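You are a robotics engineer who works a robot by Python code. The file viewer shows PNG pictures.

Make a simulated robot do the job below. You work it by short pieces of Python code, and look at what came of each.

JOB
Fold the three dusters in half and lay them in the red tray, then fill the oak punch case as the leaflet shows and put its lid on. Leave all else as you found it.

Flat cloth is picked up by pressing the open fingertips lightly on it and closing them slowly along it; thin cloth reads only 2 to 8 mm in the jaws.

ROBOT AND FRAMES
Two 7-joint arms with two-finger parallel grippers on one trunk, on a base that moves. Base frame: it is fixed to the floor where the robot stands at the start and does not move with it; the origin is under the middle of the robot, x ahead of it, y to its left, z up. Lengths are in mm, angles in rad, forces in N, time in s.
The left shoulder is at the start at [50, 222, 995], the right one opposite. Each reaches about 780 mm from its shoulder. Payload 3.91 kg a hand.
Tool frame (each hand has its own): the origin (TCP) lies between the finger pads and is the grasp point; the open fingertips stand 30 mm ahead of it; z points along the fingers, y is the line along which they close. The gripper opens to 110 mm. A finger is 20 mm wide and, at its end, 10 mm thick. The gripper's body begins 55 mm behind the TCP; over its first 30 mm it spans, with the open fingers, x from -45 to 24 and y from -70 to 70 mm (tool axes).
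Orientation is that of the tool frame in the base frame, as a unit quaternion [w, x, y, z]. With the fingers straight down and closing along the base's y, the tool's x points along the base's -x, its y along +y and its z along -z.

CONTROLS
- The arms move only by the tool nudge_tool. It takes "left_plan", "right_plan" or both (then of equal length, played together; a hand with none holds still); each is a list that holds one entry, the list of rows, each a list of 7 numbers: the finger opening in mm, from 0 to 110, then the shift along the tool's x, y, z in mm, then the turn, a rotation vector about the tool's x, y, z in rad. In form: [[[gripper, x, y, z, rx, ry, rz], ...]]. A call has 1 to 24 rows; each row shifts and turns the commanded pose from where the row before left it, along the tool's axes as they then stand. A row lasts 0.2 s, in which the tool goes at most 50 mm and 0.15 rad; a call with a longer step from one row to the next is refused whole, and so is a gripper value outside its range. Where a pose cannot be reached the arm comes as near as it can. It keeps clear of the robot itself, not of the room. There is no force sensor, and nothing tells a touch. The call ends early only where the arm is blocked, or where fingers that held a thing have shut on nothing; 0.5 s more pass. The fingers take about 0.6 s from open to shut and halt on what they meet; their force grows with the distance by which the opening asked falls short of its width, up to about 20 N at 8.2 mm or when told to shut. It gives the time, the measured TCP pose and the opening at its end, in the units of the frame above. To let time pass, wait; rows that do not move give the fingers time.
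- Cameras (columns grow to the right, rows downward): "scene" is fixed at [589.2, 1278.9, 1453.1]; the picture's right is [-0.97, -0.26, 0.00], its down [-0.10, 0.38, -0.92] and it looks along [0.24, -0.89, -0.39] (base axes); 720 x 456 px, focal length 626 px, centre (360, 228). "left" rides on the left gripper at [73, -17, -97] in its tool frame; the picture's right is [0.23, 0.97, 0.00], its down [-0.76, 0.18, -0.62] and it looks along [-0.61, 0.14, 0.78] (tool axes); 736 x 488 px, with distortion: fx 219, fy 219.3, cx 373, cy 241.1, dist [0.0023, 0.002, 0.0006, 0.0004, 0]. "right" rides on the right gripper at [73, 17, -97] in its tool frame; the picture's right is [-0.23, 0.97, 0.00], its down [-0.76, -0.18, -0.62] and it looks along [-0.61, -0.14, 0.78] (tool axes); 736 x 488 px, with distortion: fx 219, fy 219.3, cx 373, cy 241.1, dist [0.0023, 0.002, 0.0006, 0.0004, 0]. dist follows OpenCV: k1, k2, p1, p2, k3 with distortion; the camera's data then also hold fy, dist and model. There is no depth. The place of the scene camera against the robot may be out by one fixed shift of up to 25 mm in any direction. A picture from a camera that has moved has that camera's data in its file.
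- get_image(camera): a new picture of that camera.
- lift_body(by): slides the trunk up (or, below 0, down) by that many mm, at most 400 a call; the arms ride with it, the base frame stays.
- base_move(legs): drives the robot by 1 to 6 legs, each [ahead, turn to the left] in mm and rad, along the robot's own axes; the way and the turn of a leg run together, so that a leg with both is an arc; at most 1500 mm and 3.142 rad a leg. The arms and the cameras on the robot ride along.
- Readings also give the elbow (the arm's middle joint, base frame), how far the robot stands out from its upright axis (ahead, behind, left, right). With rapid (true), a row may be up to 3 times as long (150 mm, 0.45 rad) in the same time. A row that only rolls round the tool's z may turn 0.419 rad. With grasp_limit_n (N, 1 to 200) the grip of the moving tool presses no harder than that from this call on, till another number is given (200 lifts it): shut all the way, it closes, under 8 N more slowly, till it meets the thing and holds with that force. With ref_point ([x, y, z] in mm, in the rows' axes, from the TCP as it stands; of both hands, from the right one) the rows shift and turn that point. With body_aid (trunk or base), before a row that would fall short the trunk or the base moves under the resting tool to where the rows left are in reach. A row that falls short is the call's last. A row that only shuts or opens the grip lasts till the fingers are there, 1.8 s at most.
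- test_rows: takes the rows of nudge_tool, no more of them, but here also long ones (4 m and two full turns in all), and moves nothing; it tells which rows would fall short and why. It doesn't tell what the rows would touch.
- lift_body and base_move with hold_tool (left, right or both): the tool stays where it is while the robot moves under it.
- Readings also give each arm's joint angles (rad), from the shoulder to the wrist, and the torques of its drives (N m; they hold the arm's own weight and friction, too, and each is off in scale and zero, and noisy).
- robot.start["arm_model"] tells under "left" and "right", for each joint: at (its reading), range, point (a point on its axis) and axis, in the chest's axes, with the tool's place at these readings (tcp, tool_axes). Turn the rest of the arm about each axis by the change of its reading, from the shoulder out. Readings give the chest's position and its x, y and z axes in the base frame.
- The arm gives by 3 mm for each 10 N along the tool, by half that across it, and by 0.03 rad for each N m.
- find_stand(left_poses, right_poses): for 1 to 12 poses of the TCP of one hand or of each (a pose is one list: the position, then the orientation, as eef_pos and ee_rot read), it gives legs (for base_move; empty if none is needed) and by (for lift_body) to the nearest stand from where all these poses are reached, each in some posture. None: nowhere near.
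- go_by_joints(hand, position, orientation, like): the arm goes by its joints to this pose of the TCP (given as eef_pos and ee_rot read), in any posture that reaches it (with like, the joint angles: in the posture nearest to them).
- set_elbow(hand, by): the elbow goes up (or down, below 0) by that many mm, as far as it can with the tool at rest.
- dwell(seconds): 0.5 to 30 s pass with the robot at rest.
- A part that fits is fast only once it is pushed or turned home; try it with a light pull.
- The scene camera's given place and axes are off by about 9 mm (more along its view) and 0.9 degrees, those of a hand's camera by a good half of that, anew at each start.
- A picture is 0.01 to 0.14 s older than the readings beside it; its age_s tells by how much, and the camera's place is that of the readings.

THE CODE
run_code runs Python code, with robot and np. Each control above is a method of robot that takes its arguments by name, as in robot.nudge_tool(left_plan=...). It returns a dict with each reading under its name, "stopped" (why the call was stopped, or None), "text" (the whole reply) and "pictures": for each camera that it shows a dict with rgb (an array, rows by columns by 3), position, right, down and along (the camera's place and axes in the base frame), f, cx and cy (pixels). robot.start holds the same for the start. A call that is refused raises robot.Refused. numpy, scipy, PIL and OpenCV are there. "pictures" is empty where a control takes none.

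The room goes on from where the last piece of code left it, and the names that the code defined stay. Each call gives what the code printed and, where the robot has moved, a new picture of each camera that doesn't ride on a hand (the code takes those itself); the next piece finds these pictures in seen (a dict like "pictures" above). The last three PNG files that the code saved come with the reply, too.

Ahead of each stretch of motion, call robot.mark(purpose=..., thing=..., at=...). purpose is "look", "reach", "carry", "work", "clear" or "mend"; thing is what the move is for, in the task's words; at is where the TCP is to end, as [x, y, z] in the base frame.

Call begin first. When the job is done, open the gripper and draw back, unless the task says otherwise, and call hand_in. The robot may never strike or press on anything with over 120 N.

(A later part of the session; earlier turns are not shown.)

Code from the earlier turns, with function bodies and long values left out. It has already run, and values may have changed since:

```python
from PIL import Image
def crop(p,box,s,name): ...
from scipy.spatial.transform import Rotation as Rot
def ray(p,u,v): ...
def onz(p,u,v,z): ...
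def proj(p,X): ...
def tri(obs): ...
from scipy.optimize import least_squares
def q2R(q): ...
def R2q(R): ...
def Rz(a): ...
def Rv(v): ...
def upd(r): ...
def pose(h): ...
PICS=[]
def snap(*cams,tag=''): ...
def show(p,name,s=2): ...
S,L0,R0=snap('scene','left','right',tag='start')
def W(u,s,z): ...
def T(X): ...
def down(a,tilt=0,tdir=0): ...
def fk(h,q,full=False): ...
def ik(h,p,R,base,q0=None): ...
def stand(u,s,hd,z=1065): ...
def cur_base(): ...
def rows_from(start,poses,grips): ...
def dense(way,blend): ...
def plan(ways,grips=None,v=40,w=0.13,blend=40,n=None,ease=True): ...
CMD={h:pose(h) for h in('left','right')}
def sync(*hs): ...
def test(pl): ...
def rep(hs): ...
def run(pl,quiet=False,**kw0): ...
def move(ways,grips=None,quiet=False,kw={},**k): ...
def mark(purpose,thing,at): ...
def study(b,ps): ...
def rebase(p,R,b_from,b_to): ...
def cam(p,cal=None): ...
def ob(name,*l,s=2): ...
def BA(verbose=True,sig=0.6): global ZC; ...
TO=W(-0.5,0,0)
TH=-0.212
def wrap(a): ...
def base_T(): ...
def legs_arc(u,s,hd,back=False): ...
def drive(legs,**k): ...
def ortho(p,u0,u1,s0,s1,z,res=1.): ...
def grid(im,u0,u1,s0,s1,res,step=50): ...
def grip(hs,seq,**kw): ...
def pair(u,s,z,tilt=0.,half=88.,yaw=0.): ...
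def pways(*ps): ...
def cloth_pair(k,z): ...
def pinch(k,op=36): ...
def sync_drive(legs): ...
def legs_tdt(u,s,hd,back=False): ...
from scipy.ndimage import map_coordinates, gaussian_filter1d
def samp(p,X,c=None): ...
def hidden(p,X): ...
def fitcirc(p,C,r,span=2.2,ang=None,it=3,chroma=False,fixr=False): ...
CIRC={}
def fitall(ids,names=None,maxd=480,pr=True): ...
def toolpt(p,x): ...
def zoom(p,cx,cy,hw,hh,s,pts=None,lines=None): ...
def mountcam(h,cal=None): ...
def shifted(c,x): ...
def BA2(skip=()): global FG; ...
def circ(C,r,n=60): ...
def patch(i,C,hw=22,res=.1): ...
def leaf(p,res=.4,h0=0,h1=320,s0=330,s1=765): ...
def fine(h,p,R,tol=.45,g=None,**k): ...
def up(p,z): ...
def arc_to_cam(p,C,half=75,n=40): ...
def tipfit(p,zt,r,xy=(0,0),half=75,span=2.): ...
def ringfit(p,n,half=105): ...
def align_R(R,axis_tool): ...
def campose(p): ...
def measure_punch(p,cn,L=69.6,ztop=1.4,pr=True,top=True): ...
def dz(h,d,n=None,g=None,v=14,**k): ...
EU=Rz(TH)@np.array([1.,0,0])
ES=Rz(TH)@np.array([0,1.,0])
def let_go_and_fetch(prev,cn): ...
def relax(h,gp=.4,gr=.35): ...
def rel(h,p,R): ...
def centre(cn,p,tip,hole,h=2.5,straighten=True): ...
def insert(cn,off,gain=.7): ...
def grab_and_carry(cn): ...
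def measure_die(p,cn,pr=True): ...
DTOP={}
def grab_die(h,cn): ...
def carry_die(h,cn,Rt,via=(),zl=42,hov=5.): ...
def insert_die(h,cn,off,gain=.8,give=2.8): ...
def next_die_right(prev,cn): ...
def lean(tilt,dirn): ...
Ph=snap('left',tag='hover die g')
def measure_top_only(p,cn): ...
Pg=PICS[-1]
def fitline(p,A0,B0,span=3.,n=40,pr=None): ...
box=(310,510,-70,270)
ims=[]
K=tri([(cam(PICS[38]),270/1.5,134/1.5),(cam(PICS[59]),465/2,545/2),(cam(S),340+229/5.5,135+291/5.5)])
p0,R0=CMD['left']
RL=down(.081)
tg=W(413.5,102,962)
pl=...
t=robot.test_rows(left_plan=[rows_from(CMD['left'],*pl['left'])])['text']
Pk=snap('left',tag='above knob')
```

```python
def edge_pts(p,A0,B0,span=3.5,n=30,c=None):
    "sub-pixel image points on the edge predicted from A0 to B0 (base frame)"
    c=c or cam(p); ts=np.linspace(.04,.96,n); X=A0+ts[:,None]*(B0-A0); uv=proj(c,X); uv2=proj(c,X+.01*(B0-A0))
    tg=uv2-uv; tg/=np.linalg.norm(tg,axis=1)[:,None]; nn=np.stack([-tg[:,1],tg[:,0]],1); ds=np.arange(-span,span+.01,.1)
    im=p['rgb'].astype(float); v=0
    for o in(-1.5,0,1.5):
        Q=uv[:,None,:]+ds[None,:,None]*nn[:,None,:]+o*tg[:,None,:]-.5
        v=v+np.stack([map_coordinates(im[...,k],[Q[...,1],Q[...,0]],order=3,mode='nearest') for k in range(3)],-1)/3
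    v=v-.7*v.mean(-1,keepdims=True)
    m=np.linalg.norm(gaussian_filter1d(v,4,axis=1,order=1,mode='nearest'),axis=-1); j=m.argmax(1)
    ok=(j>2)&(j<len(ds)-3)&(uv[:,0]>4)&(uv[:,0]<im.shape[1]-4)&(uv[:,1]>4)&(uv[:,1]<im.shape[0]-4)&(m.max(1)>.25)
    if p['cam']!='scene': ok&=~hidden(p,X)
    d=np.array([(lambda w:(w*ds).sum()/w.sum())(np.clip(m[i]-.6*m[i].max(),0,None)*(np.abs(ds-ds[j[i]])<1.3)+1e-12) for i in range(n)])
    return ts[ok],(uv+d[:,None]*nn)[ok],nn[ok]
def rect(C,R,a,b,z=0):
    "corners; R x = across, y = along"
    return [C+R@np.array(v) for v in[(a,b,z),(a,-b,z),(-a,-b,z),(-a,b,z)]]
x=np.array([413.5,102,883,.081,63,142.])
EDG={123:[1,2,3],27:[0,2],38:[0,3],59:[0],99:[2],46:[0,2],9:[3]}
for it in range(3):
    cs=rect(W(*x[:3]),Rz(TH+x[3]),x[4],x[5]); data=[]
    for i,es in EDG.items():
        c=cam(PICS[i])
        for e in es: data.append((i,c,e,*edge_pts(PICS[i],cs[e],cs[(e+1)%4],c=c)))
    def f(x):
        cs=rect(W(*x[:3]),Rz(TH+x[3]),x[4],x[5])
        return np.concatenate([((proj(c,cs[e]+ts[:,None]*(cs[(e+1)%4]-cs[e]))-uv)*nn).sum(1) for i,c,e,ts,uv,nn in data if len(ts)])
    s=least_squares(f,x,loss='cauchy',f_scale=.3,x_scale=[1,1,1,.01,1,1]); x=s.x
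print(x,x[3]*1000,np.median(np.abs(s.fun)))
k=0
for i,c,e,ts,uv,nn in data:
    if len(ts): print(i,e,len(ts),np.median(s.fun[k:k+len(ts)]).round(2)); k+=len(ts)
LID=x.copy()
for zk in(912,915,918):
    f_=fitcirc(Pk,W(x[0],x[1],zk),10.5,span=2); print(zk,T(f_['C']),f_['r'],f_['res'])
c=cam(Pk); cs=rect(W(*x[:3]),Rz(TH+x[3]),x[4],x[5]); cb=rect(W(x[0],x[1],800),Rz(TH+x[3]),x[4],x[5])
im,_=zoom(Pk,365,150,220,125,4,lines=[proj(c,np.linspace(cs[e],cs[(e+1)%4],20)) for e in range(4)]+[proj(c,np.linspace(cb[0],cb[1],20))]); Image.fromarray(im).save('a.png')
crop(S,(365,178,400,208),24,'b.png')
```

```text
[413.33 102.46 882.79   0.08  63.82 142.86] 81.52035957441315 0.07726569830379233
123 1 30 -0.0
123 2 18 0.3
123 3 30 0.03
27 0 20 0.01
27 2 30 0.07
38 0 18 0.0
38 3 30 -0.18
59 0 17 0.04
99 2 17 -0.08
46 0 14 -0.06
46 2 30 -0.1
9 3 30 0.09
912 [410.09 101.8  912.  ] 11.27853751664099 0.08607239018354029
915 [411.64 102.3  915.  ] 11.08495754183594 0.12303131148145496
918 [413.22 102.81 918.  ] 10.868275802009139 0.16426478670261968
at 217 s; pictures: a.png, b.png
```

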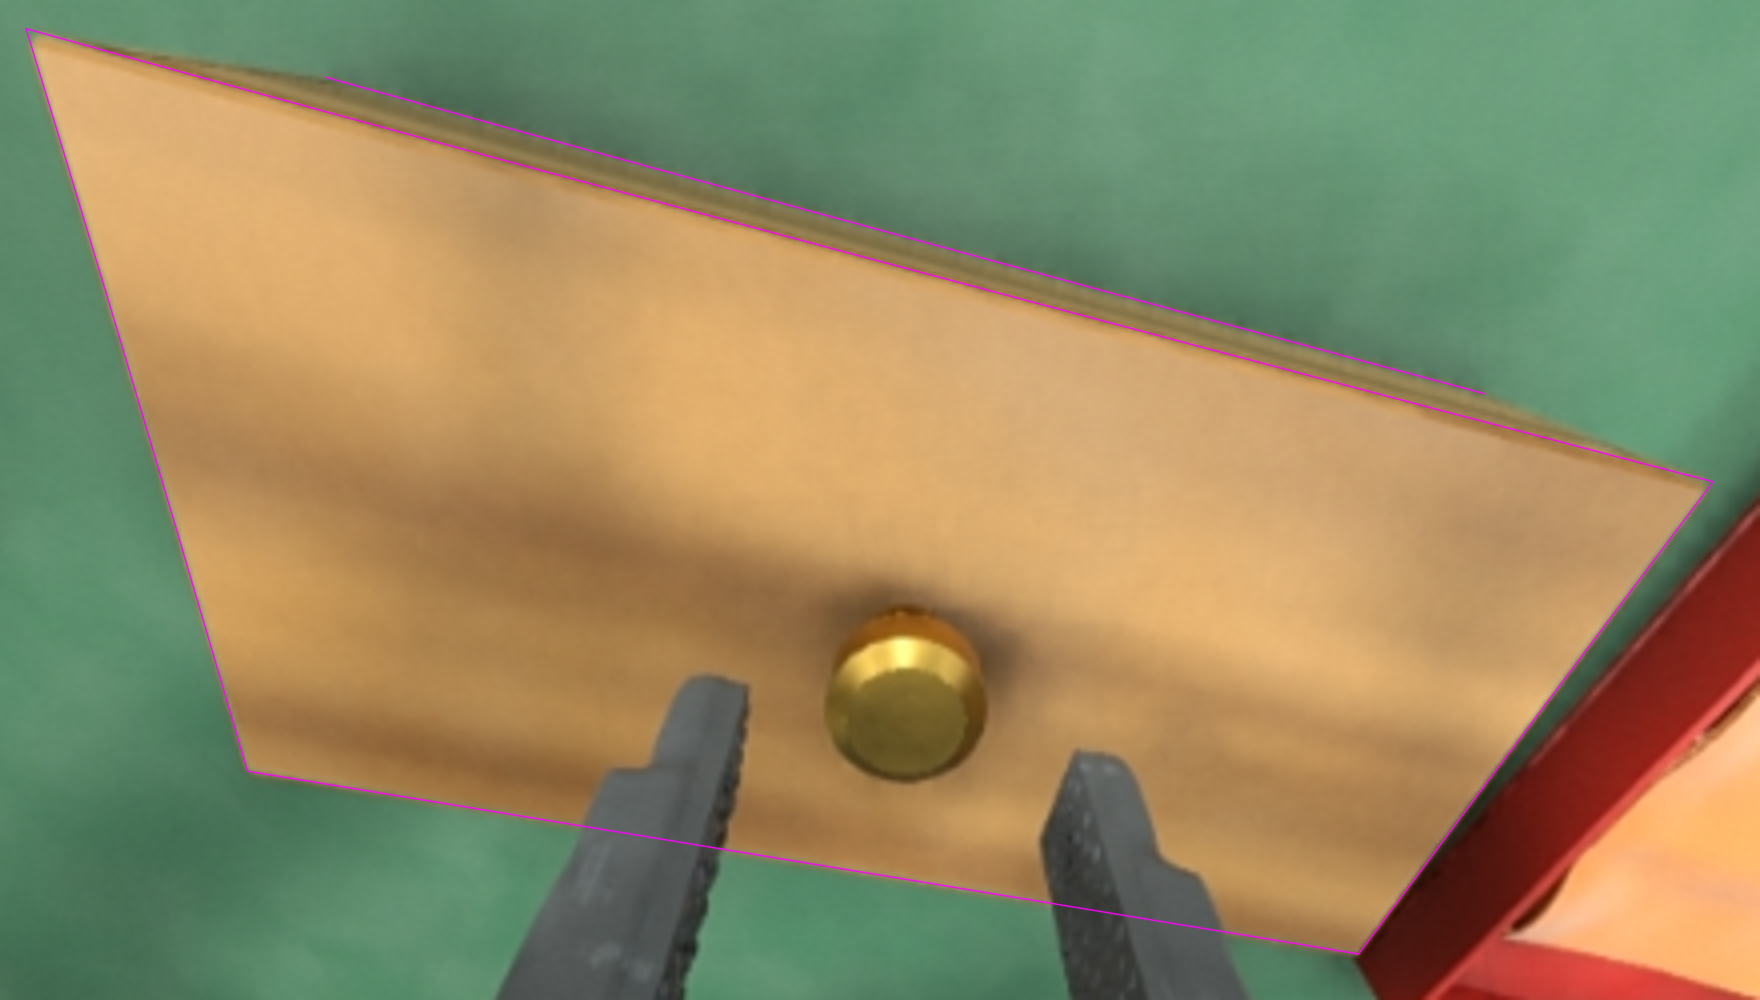

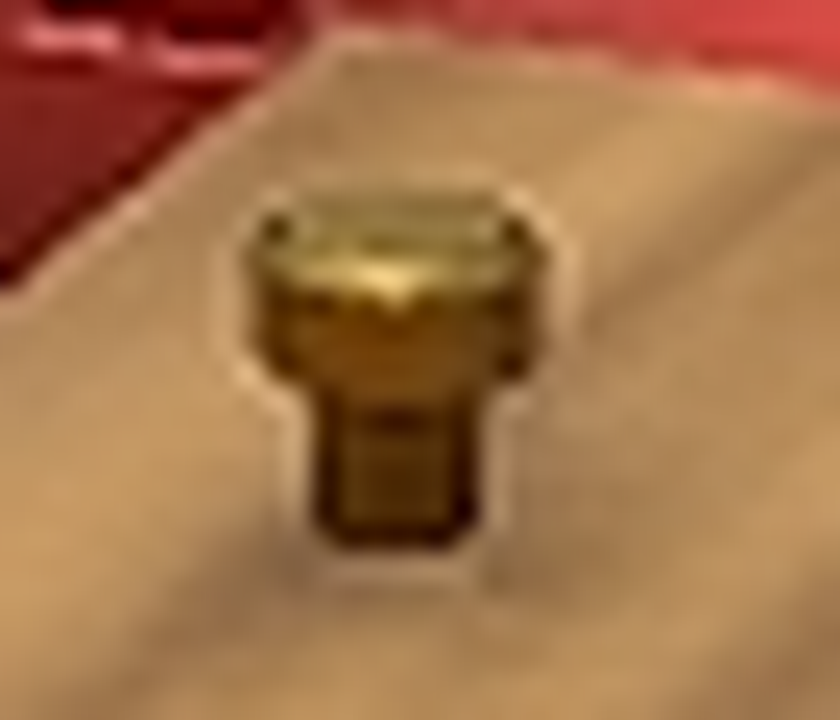

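```python
relax('left',.4,.3); RL=down(LID[3]); tg=W(LID[0],LID[1]-.35,923)
move({'left':[(tg,RL)]},{'left':46},v=22)
Pk1=snap('left',tag='at knob')
grip(['left'],[0])
Pk2=snap('left',tag='grip knob'); show(Pk2,'a.png',2)
def lidfit(p,C,R,full=True,es=(1,2,3),bottom=True,pr=True):
    "pose of the lid's top centre in the base frame"
    c=cam(p); x=np.zeros(6)
    def corners(x,z=0): return rect(C+x[:3],Rv(x[3:])@R,LID[4],LID[5],z)
    for it in range(3):
        cs=corners(x); data=[(0,e,*edge_pts(p,cs[e],cs[(e+1)%4],c=c,span=4 if it==0 else 2.5)) for e in es]
        if bottom:
            cb=corners(x,-83); data.append((-83,0,*edge_pts(p,cb[0],cb[1],c=c,span=2.5)))
        def f(x):
            r=[]
            for z,e,ts,uv,nn in data:
                if len(ts): cs=corners(x,z); r.append(((proj(c,cs[e]+ts[:,None]*(cs[(e+1)%4]-cs[e]))-uv)*nn).sum(1))
            r.append(x/np.array([20,20,3,.05,.05,.1])*(1 if full else np.array([1,1,100,100,100,1])))
            return np.concatenate(r)
        s=least_squares(f,x,loss='cauchy',f_scale=.3,x_scale=[1,1,1,.01,.01,.01]); x=s.x
    Cn,Rn=C+x[:3],Rv(x[3:])@R
    if pr: print('lid top',T(Cn),'rot mrad (table axes)',1000*Rot.from_matrix(Rz(TH).T@Rn).as_rotvec(),'res %.2f'%np.median(np.abs(s.fun[:-6])),[len(d[2]) for d in data])
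    return Cn,Rn
for p in(Pk,Pk1,Pk2):
    lidfit(p,W(*LID[:3]),Rz(TH+LID[3]),full=False); Cn,Rn=lidfit(p,W(*LID[:3]),Rz(TH+LID[3]))
```

```text
t 217.8 rows 4
left T [413.27 101.95 922.9 ] err [-0.05 -0.16 -0.1 ] rot err mrad [-2.13 -1.87  0.4 ] w 46.5 elbow [ 189.51  282.3  1084.  ] q [1.49, 2.36, -1.4, 1.79, -1.49, 1.66, 0.83] tq [-3.63, 2.82, 7.02, -1.82, -0.09, 0.03, -0.18]
t 218.4 None
left T [413.07 102.42 923.  ] err [-0.25  0.31  0.  ] rot err mrad [-2.13 -1.87  0.4 ] w 29.7 elbow [ 188.54  282.09 1084.  ] q [1.49, 2.37, -1.4, 1.8, -1.49, 1.66, 0.83] tq [-4.16, 2.08, 7.11, -1.66, 0.06, 0.08, -0.14]
lid top [413.09 102.46 882.79] rot mrad (table axes) [-0.01 -0.02 80.97] res 0.05 [30, 19, 30, 30]
lid top [413.   102.46 882.81] rot mrad (table axes) [-0.14 -1.14 80.93] res 0.05 [30, 19, 30, 30]
lid top [413.15 102.41 882.8 ] rot mrad (table axes) [-0.02 -0.06 81.2 ] res 0.07 [30, 19, 30, 30]
lid top [412.99 102.48 882.81] rot mrad (table axes) [-0.57 -2.14 81.2 ] res 0.05 [30, 19, 30, 30]
lid top [413.06 102.5  882.87] rot mrad (table axes) [-0.01 -0.05 81.2 ] res 0.06 [30, 20, 30, 30]
lid top [412.9  102.56 882.86] rot mrad (table axes) [-0.48 -2.01 81.22] res 0.05 [30, 20, 30, 30]
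at 218 s; pictures: scene, a.png
```

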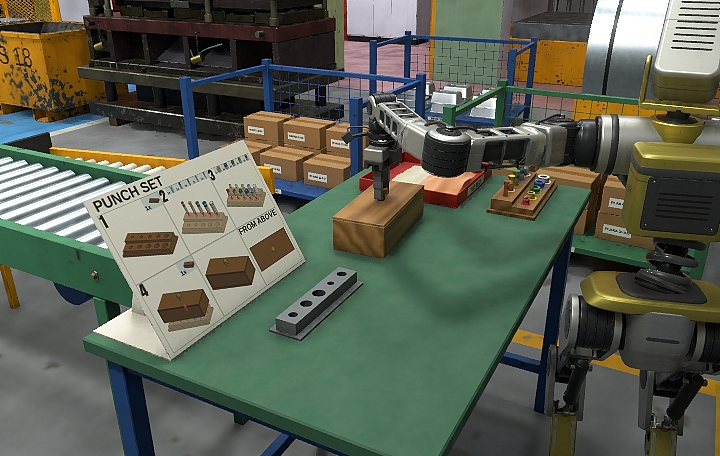

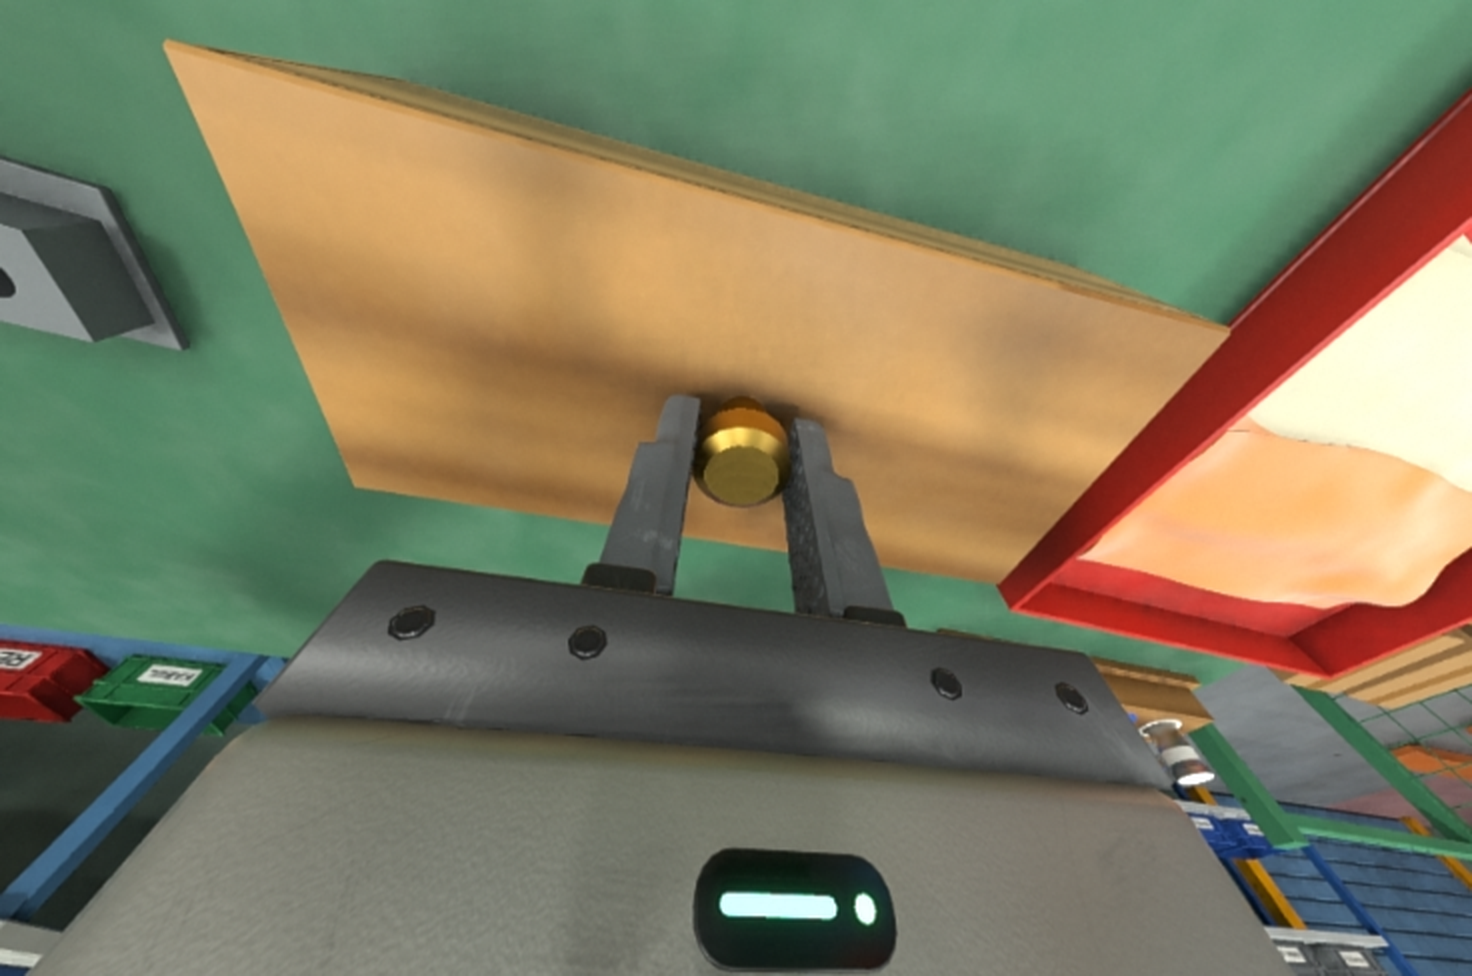

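```python
for i in(70,Pg['id'],Ph['id'],68):
    p=PICS[i]
    fitline(p,(211,-160,840.2),(213,-405,840.2),pr='back'); fitline(p,(99,-160,827.3),(101,-405,827.3),pr='front')
    fitline(p,(162,-146,840.2),(205,-146,840.2),pr='left end'); fitline(p,(162,-416,840.2),(205,-416,840.2),pr='right end')
Hs=np.array([T(CIRC[n][0]) for n in CIRC if n[:2] in('hF','hB')]); print(Hs.mean(0),np.polyfit(Hs[0::2,1],Hs[0::2,0],1)*[1000,1],np.polyfit(Hs[1::2,1],Hs[1::2,0],1)*[1000,1])
Cn,Rn=W(413.06,102.5,882.87),Rz(TH+.0812)
LT=(Pk2['tR'].T@(Cn-Pk2['tp']),Pk2['tR'].T@Rn)
def hand_for_lid(C,R):
    Rt=R@LT[1].T; return C-Rt@LT[0],Rt
CASE=(W(155.9,-281.1,0),Rz(TH+.0082))
p0,R0=CMD['left']; hv=hand_for_lid(up(CASE[0],850+83),CASE[1])
pl=plan({'left':[(p0+[0,0,70],R0),(W(310,-70,1018),hv[1]),(up(hv[0],1018),hv[1]),hv]},v=34,blend=22); print(len(pl['left'][0])); test(pl)
print([T(p).round().tolist() for p,R in pl['left'][0]])
```

```text
back 70 [ 210.66 -160.  ] [ 212.97 -405.  ] n 38 res 0.08
front 70 [  99.25 -160.  ] [ 101.54 -405.  ] n 28 res 0.14
left end 70 [ 162.   -147.32] [ 205.   -146.84] n 39 res 0.21
right end 70 [ 162.   -416.38] [ 205.   -416.15] n 40 res 0.04
back 122 [ 210.47 -160.  ] [ 212.73 -405.  ] n 40 res 0.04
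front 122 [  96.77 -160.02] [  98.98 -405.02] n 19 res 0.07
left end 122 [ 162.   -146.71] [ 205.   -146.45] n 40 res 0.06
right end 122 [ 162.   -415.56] [ 205.   -415.96] n 40 res 0.24
back 121 [ 210.53 -160.  ] [ 212.6 -405. ] n 39 res 0.05
front 121 [  96.07 -160.02] [  98.46 -405.02] n 21 res 0.07
left end 121 [ 162.   -146.66] [ 205.   -146.07] n 39 res 0.07
right end 121 [ 162.   -417.87] [ 205.   -417.53] n 40 res 0.23
back 68 [ 211.15 -160.  ] [ 212.92 -405.  ] n 27 res 0.14
front 68 [  99.47 -160.  ] [ 101.43 -405.  ] n 40 res 0.09
left end 68 [ 162.   -145.82] [ 205.   -145.55] n 27 res 0.07
right end 68 [ 162.   -415.24] [ 205.   -414.94] n 40 res 0.06
[ 156.09 -281.15  833.69] [ -8.2  125.76] [ -8.47 181.73]
18
every row is in reach
[[413.0, 102.0, 940.0], [413.0, 102.0, 974.0], [402.0, 84.0, 996.0], [385.0, 55.0, 1000.0], [368.0, 26.0, 1004.0], [351.0, -3.0, 1008.0], [333.0, -31.0, 1012.0], [316.0, -60.0, 1016.0], [297.0, -88.0, 1018.0], [277.0, -115.0, 1018.0], [257.0, -143.0, 1018.0], [237.0, -170.0, 1018.0], [217.0, -197.0, 1018.0], [197.0, -225.0, 1018.0], [177.0, -252.0, 1018.0], [158.0, -278.0, 1011.0], [156.0, -281.0, 985.0], [156.0, -281.0, 973.0]]
at 218 s; pictures: scene
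```

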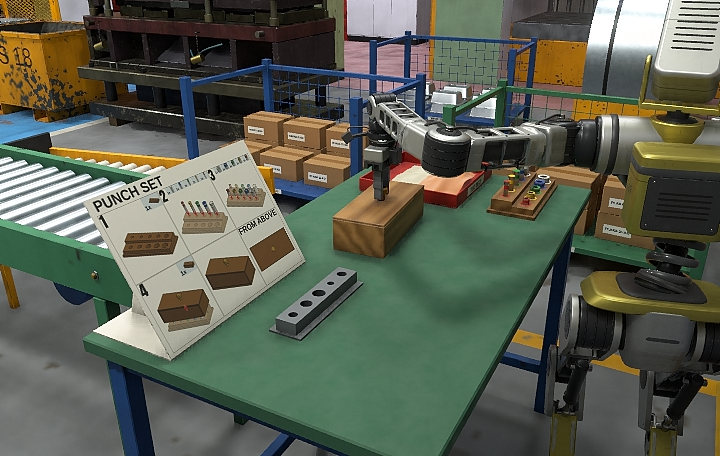

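```python
CASE=(W(155.95,-281.15,0),Rz(TH+.0087)); hv=hand_for_lid(up(CASE[0],850+83),CASE[1])
pl=plan({'left':[(p0+[0,0,72],R0),(W(320,-50,1020),hv[1]),(up(hv[0],1020),hv[1])]},v=34,blend=30)
mark('carry','lid',up(hv[0],933)); run(pl)
def lidnow(tag):
    global LT
    p=snap('left',tag=tag); C=p['tp']+p['tR']@LT[0]; R=p['tR']@LT[1]
    Cn,Rn=lidfit(p,C,R); Rn=Rv(Rz(TH)@np.array([.0005,.002,0]))@Rn; Cn=Cn+.16*EU-.06*ES
    LT=(p['tR'].T@(Cn-p['tp']),p['tR'].T@Rn)
    B=Cn-83*Rn[:,2]; print('lid bottom centre - case',Rz(TH).T@(B-CASE[0]),'rot to case mrad',1000*Rot.from_matrix(CASE[1].T@Rn).as_rotvec())
    return p,B,Rn
p,B,Rn=lidnow('lid over case'); show(p,'a.png',2)
Sx=snap('scene'); crop(Sx,(460,110,600,240),8,'b.png')
```

```text
t 222.3 rows 17
left T [ 156.84 -281.6  1019.5 ] err [ 0.88 -0.36 -0.5 ] rot err mrad [ 3.84 -2.47  2.25] w 29.7 elbow [ 243.63  -11.9  1263.  ] q [-0.4, 2.38, 0.53, 1.91, -0.88, 1.34, 1.95] tq [9.54, 5.6, 5.68, -4.88, -0.05, 0.09, -0.13]
lid top [ 156.63 -281.38  979.21] rot mrad (table axes) [ 3.37 -4.06 11.67] res 0.09 [30, 20, 30, 30]
lid bottom centre - case [  1.01   0.03 896.21] rot to case mrad [ 3.88 -2.08  2.97]
at 222 s; pictures: scene, a.png, b.png
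```

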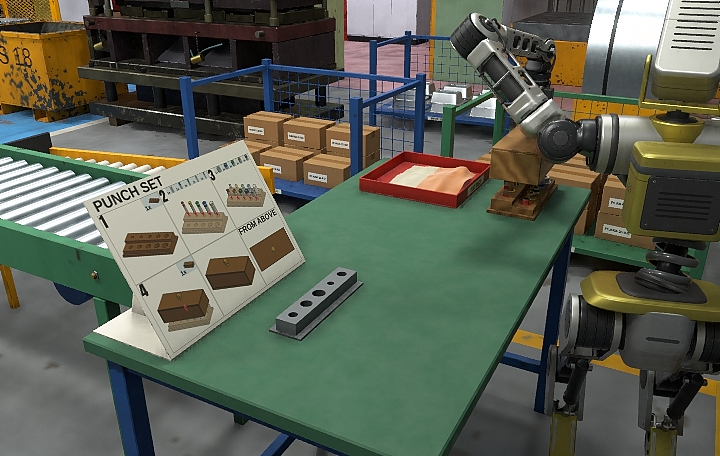

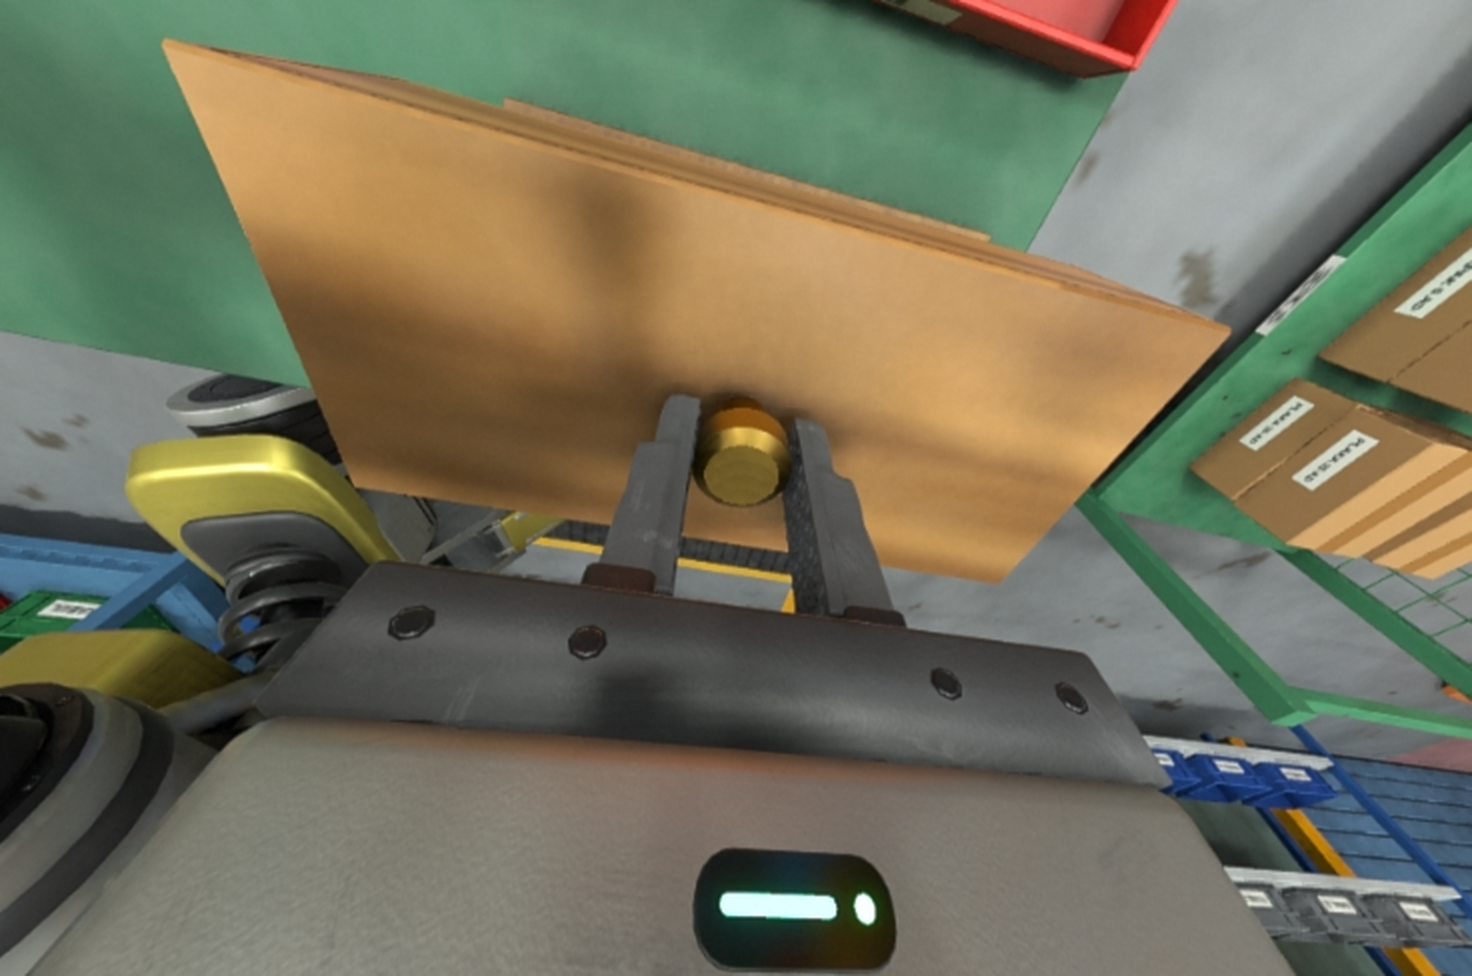

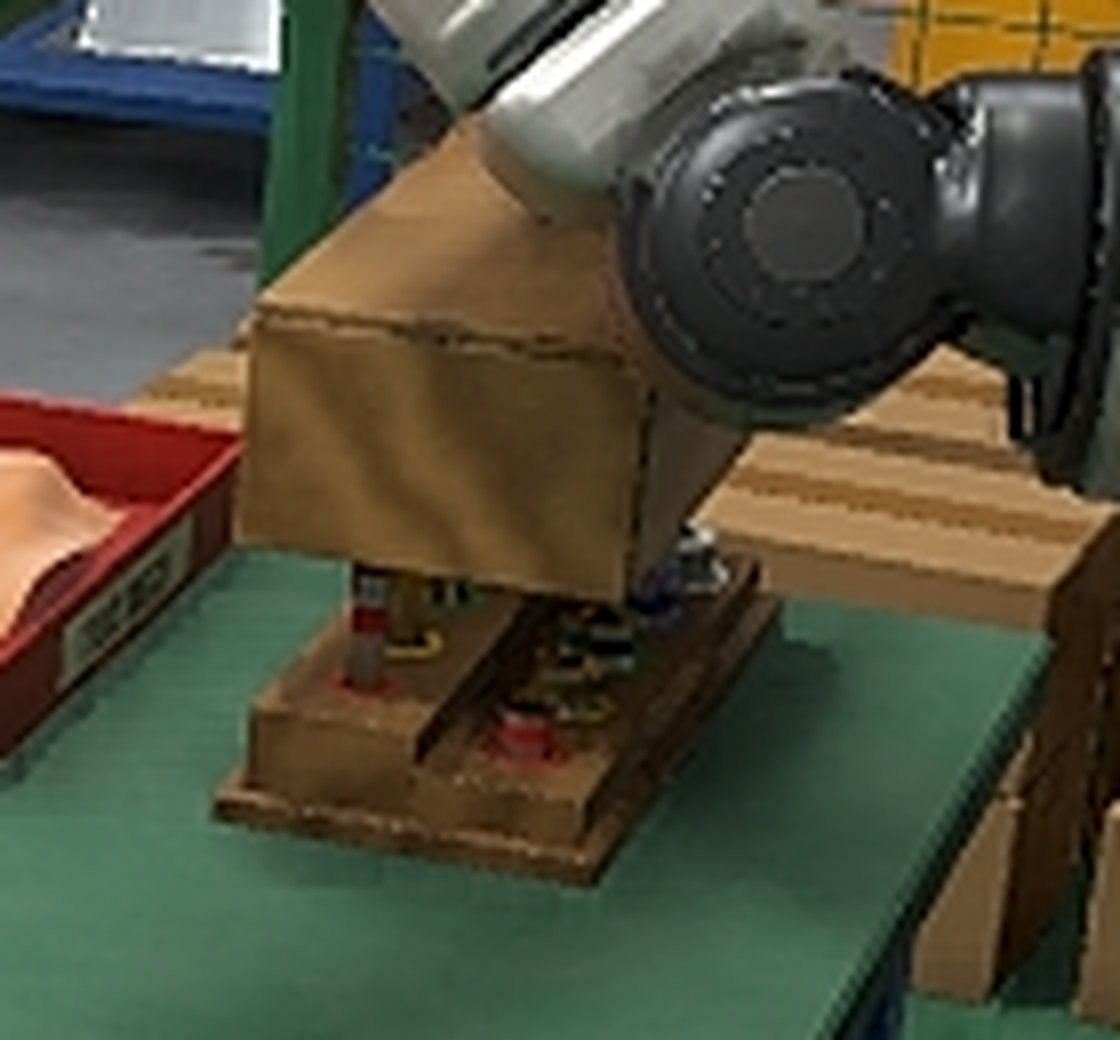

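```python
tg=rel('left',*hand_for_lid(up(CASE[0],844+83),CASE[1]))
pl=plan({'left':[tg]},v=20); pl2={'left':(pl['left'][0]+[(tg[0]-[0,0,38],tg[1])],pl['left'][1]+[0])}; test(pl2)
run(pl)
p,B,Rn=lidnow('lid at block')
c=cam(p); pc=rect(up(CASE[0],810),CASE[1],63.3,142.5); lb=rect(B,Rn,LID[4],LID[5])
ims=[]
for k in(0,1):
    uv=proj(c,pc[k])[0]
    im,_=zoom(p,uv[0],uv[1],40,18,10,pts=list(proj(c,np.linspace(pc[0],pc[1],40)))); ims.append(im)
Image.fromarray(np.hstack(ims)).save('a.png'); show(p,'b.png',2)
fitline(p,T(pc[0]+.05*(pc[1]-pc[0])),T(pc[1]+.05*(pc[0]-pc[1])),span=1.2,pr='plate back'); print(T(pc[0]+.05*(pc[1]-pc[0])),T(pc[1]+.05*(pc[0]-pc[1])))
```

```text
every row is in reach
t 223.8 rows 4
left T [ 155.9  -280.57  967.3 ] err [ 0.7   0.21 -0.49] rot err mrad [-0.54 -2.48  5.22] w 29.7 elbow [ 252.23  -23.34 1249.  ] q [-0.47, 2.35, 0.49, 1.99, -0.98, 1.21, 2.01] tq [9.03, 5.69, 6.51, -4.62, 0.0, 0.2, -0.18]
lid top [ 155.9 -280.6  927.2] rot mrad (table axes) [-1.97 -2.67 11.77] res 0.09 [30, 20, 30, 30]
lid bottom centre - case [  0.16   0.37 844.2 ] rot to case mrad [-1.47 -0.66  3.07]
plate back 128 [ 218.51 -152.35] [ 220.88 -408.84] n 40 res 0.07
[ 218.13 -152.35  810.  ] [ 220.36 -408.84  810.  ]
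at 224 s; pictures: scene, a.png, b.png
```

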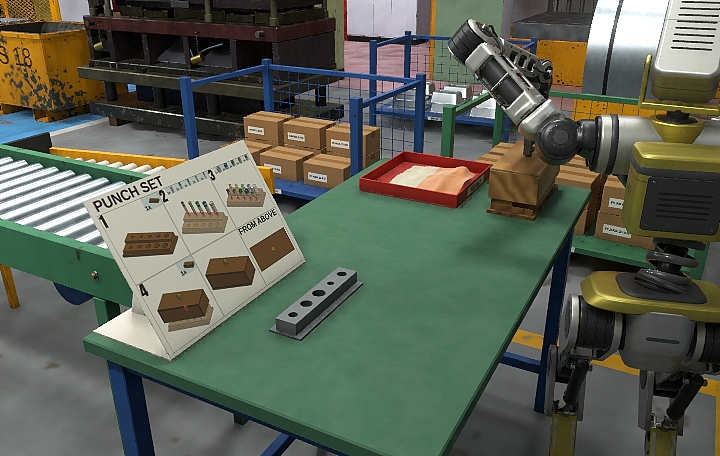

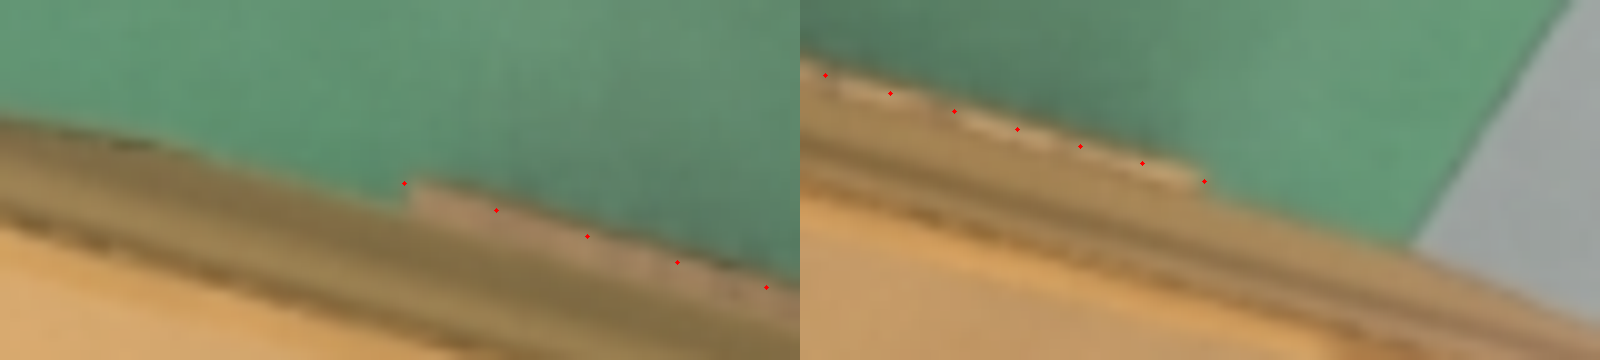

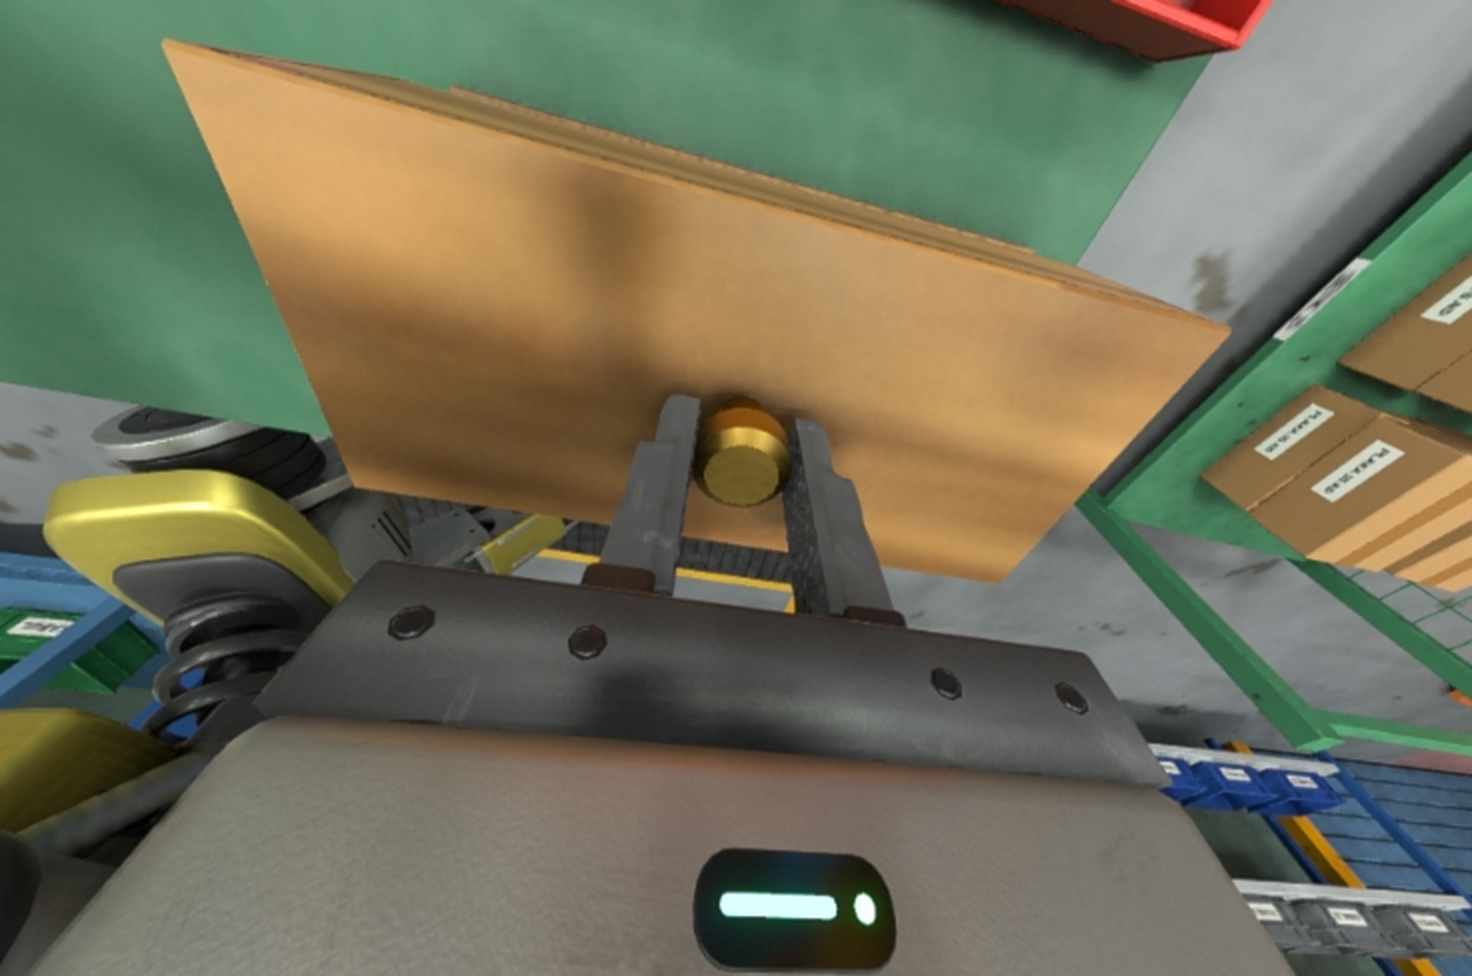

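```python
c,C=CMD['left']; C2=Rv([0,0,-.002])@C; c2=c-.25*ES
e0=pose('left')[0][2]-c[2]
run({'left':([(c2+[0,0,x],C2) for x in(-2,-6,-10)],[0]*3)})
e=pose('left')[0][2]-CMD['left'][0][2]-e0
p,B,Rn=lidnow('lid entering')
if e<1.3 and np.abs(Rot.from_matrix(CASE[1].T@Rn).as_rotvec()).max()<.012:
    run({'left':([(c2+[0,0,x],C2) for x in(-15,-21,-28,-33,-37.5)],[0]*5)})
    p,B,Rn=lidnow('lid down')
Sx=snap('scene'); crop(Sx,(470,140,580,235),10,'b.png'); show(p,'a.png',1.5)
```

```text
t 224.8 rows 3
left T [ 156.12 -281.14  957.2 ] err [ 0.93 -0.1  -0.59] rot err mrad [-0.55 -2.51 -2.94] w 29.7 elbow [ 254.05  -27.04 1246.  ] q [-0.5, 2.35, 0.48, 2.0, -0.99, 1.18, 2.0] tq [9.28, 5.12, 6.1, -4.44, -0.03, 0.09, -0.08]
lid top [ 157.59 -282.35  917.1 ] rot mrad (table axes) [ 4.86 -0.28  6.36] res 0.14 [30, 20, 30, 30]
lid bottom centre - case [  1.66  -0.81 834.1 ] rot to case mrad [ 5.37  1.69 -2.34]
t 226.0 rows 5
left T [ 155.8  -281.51  932.9 ] err [ 0.6  -0.48  2.61] rot err mrad [ 1.45 -2.72 -2.73] w 29.7 elbow [ 254.2   -37.24 1241.  ] q [-0.55, 2.36, 0.46, 2.02, -1.03, 1.11, 2.03] tq [7.57, 4.57, 3.84, -3.47, -0.03, -0.16, -0.22]
lid top [ 156.37 -281.57  892.69] rot mrad (table axes) [ 0.77 -0.46  6.07] res 0.12 [30, 19, 30, 30]
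lid bottom centre - case [  0.46  -0.37 809.69] rot to case mrad [ 1.29  1.53 -2.63]
at 226 s; pictures: scene, b.png, a.png
```

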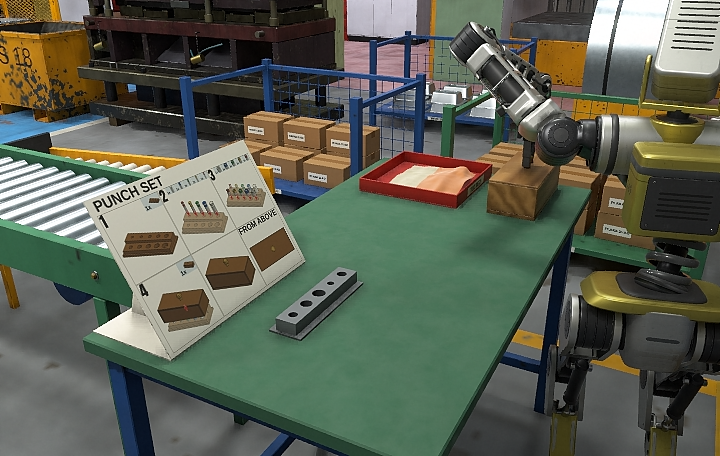

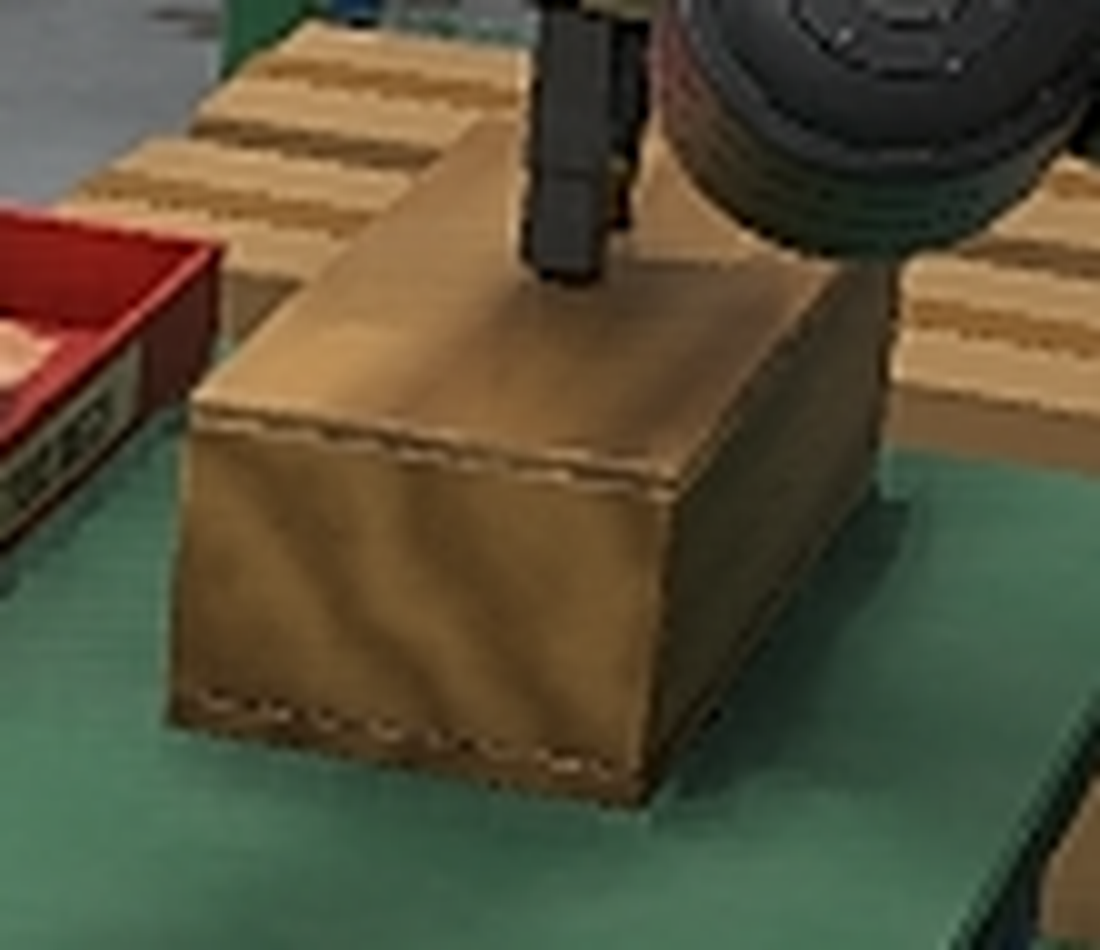

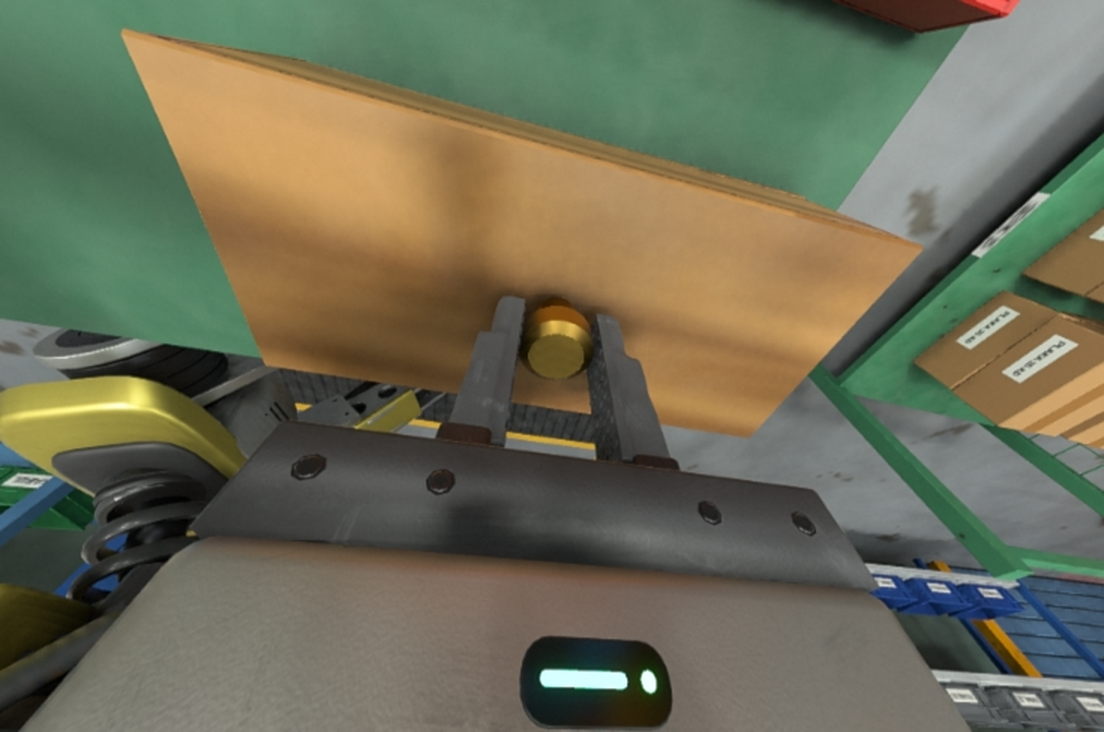

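```python
p0,R0=CMD['left']; end=W(60,-290,1030)
pl=plan({'left':[(up(p0,1005),R0),(end,R0)]},{'left':[60,90]},v=36,blend=30)
pl['left']=([(p0+[0,0,3],R0)]*2+pl['left'][0],[56]*2+pl['left'][1])
t=robot.test_rows(left_plan=[rows_from(CMD['left'],*pl['left'])])['text']; print(t); assert 'every' in t
mark('clear','lid',end); run(pl)
Lf,Sf=snap('left','scene',tag='end'); show(Lf,'a.png',2); crop(Sf,(340,120,600,250),5.5,'b.png')
Cn,Rn=lidfit(Lf,up(CASE[0],892.8),CASE[1],bottom=False,es=(1,2,3))
```

```text
every row is in reach
t 228.1 rows 8
left T [  60.21 -290.32 1029.1 ] err [ 0.21 -0.32 -0.9 ] rot err mrad [ 1.24 -4.71 -2.72] w 89.9 elbow [ 236.34  -63.59 1252.  ] q [-0.63, 2.44, 0.96, 1.96, -0.91, 1.41, 2.29] tq [8.54, 2.94, 4.76, -4.26, -0.07, 0.06, -0.19]
lid top [ 156.1  -281.27  892.43] rot mrad (table axes) [0.31 2.66 1.76] res 0.06 [28, 30, 11]
at 228 s; pictures: scene, a.png, b.png
```

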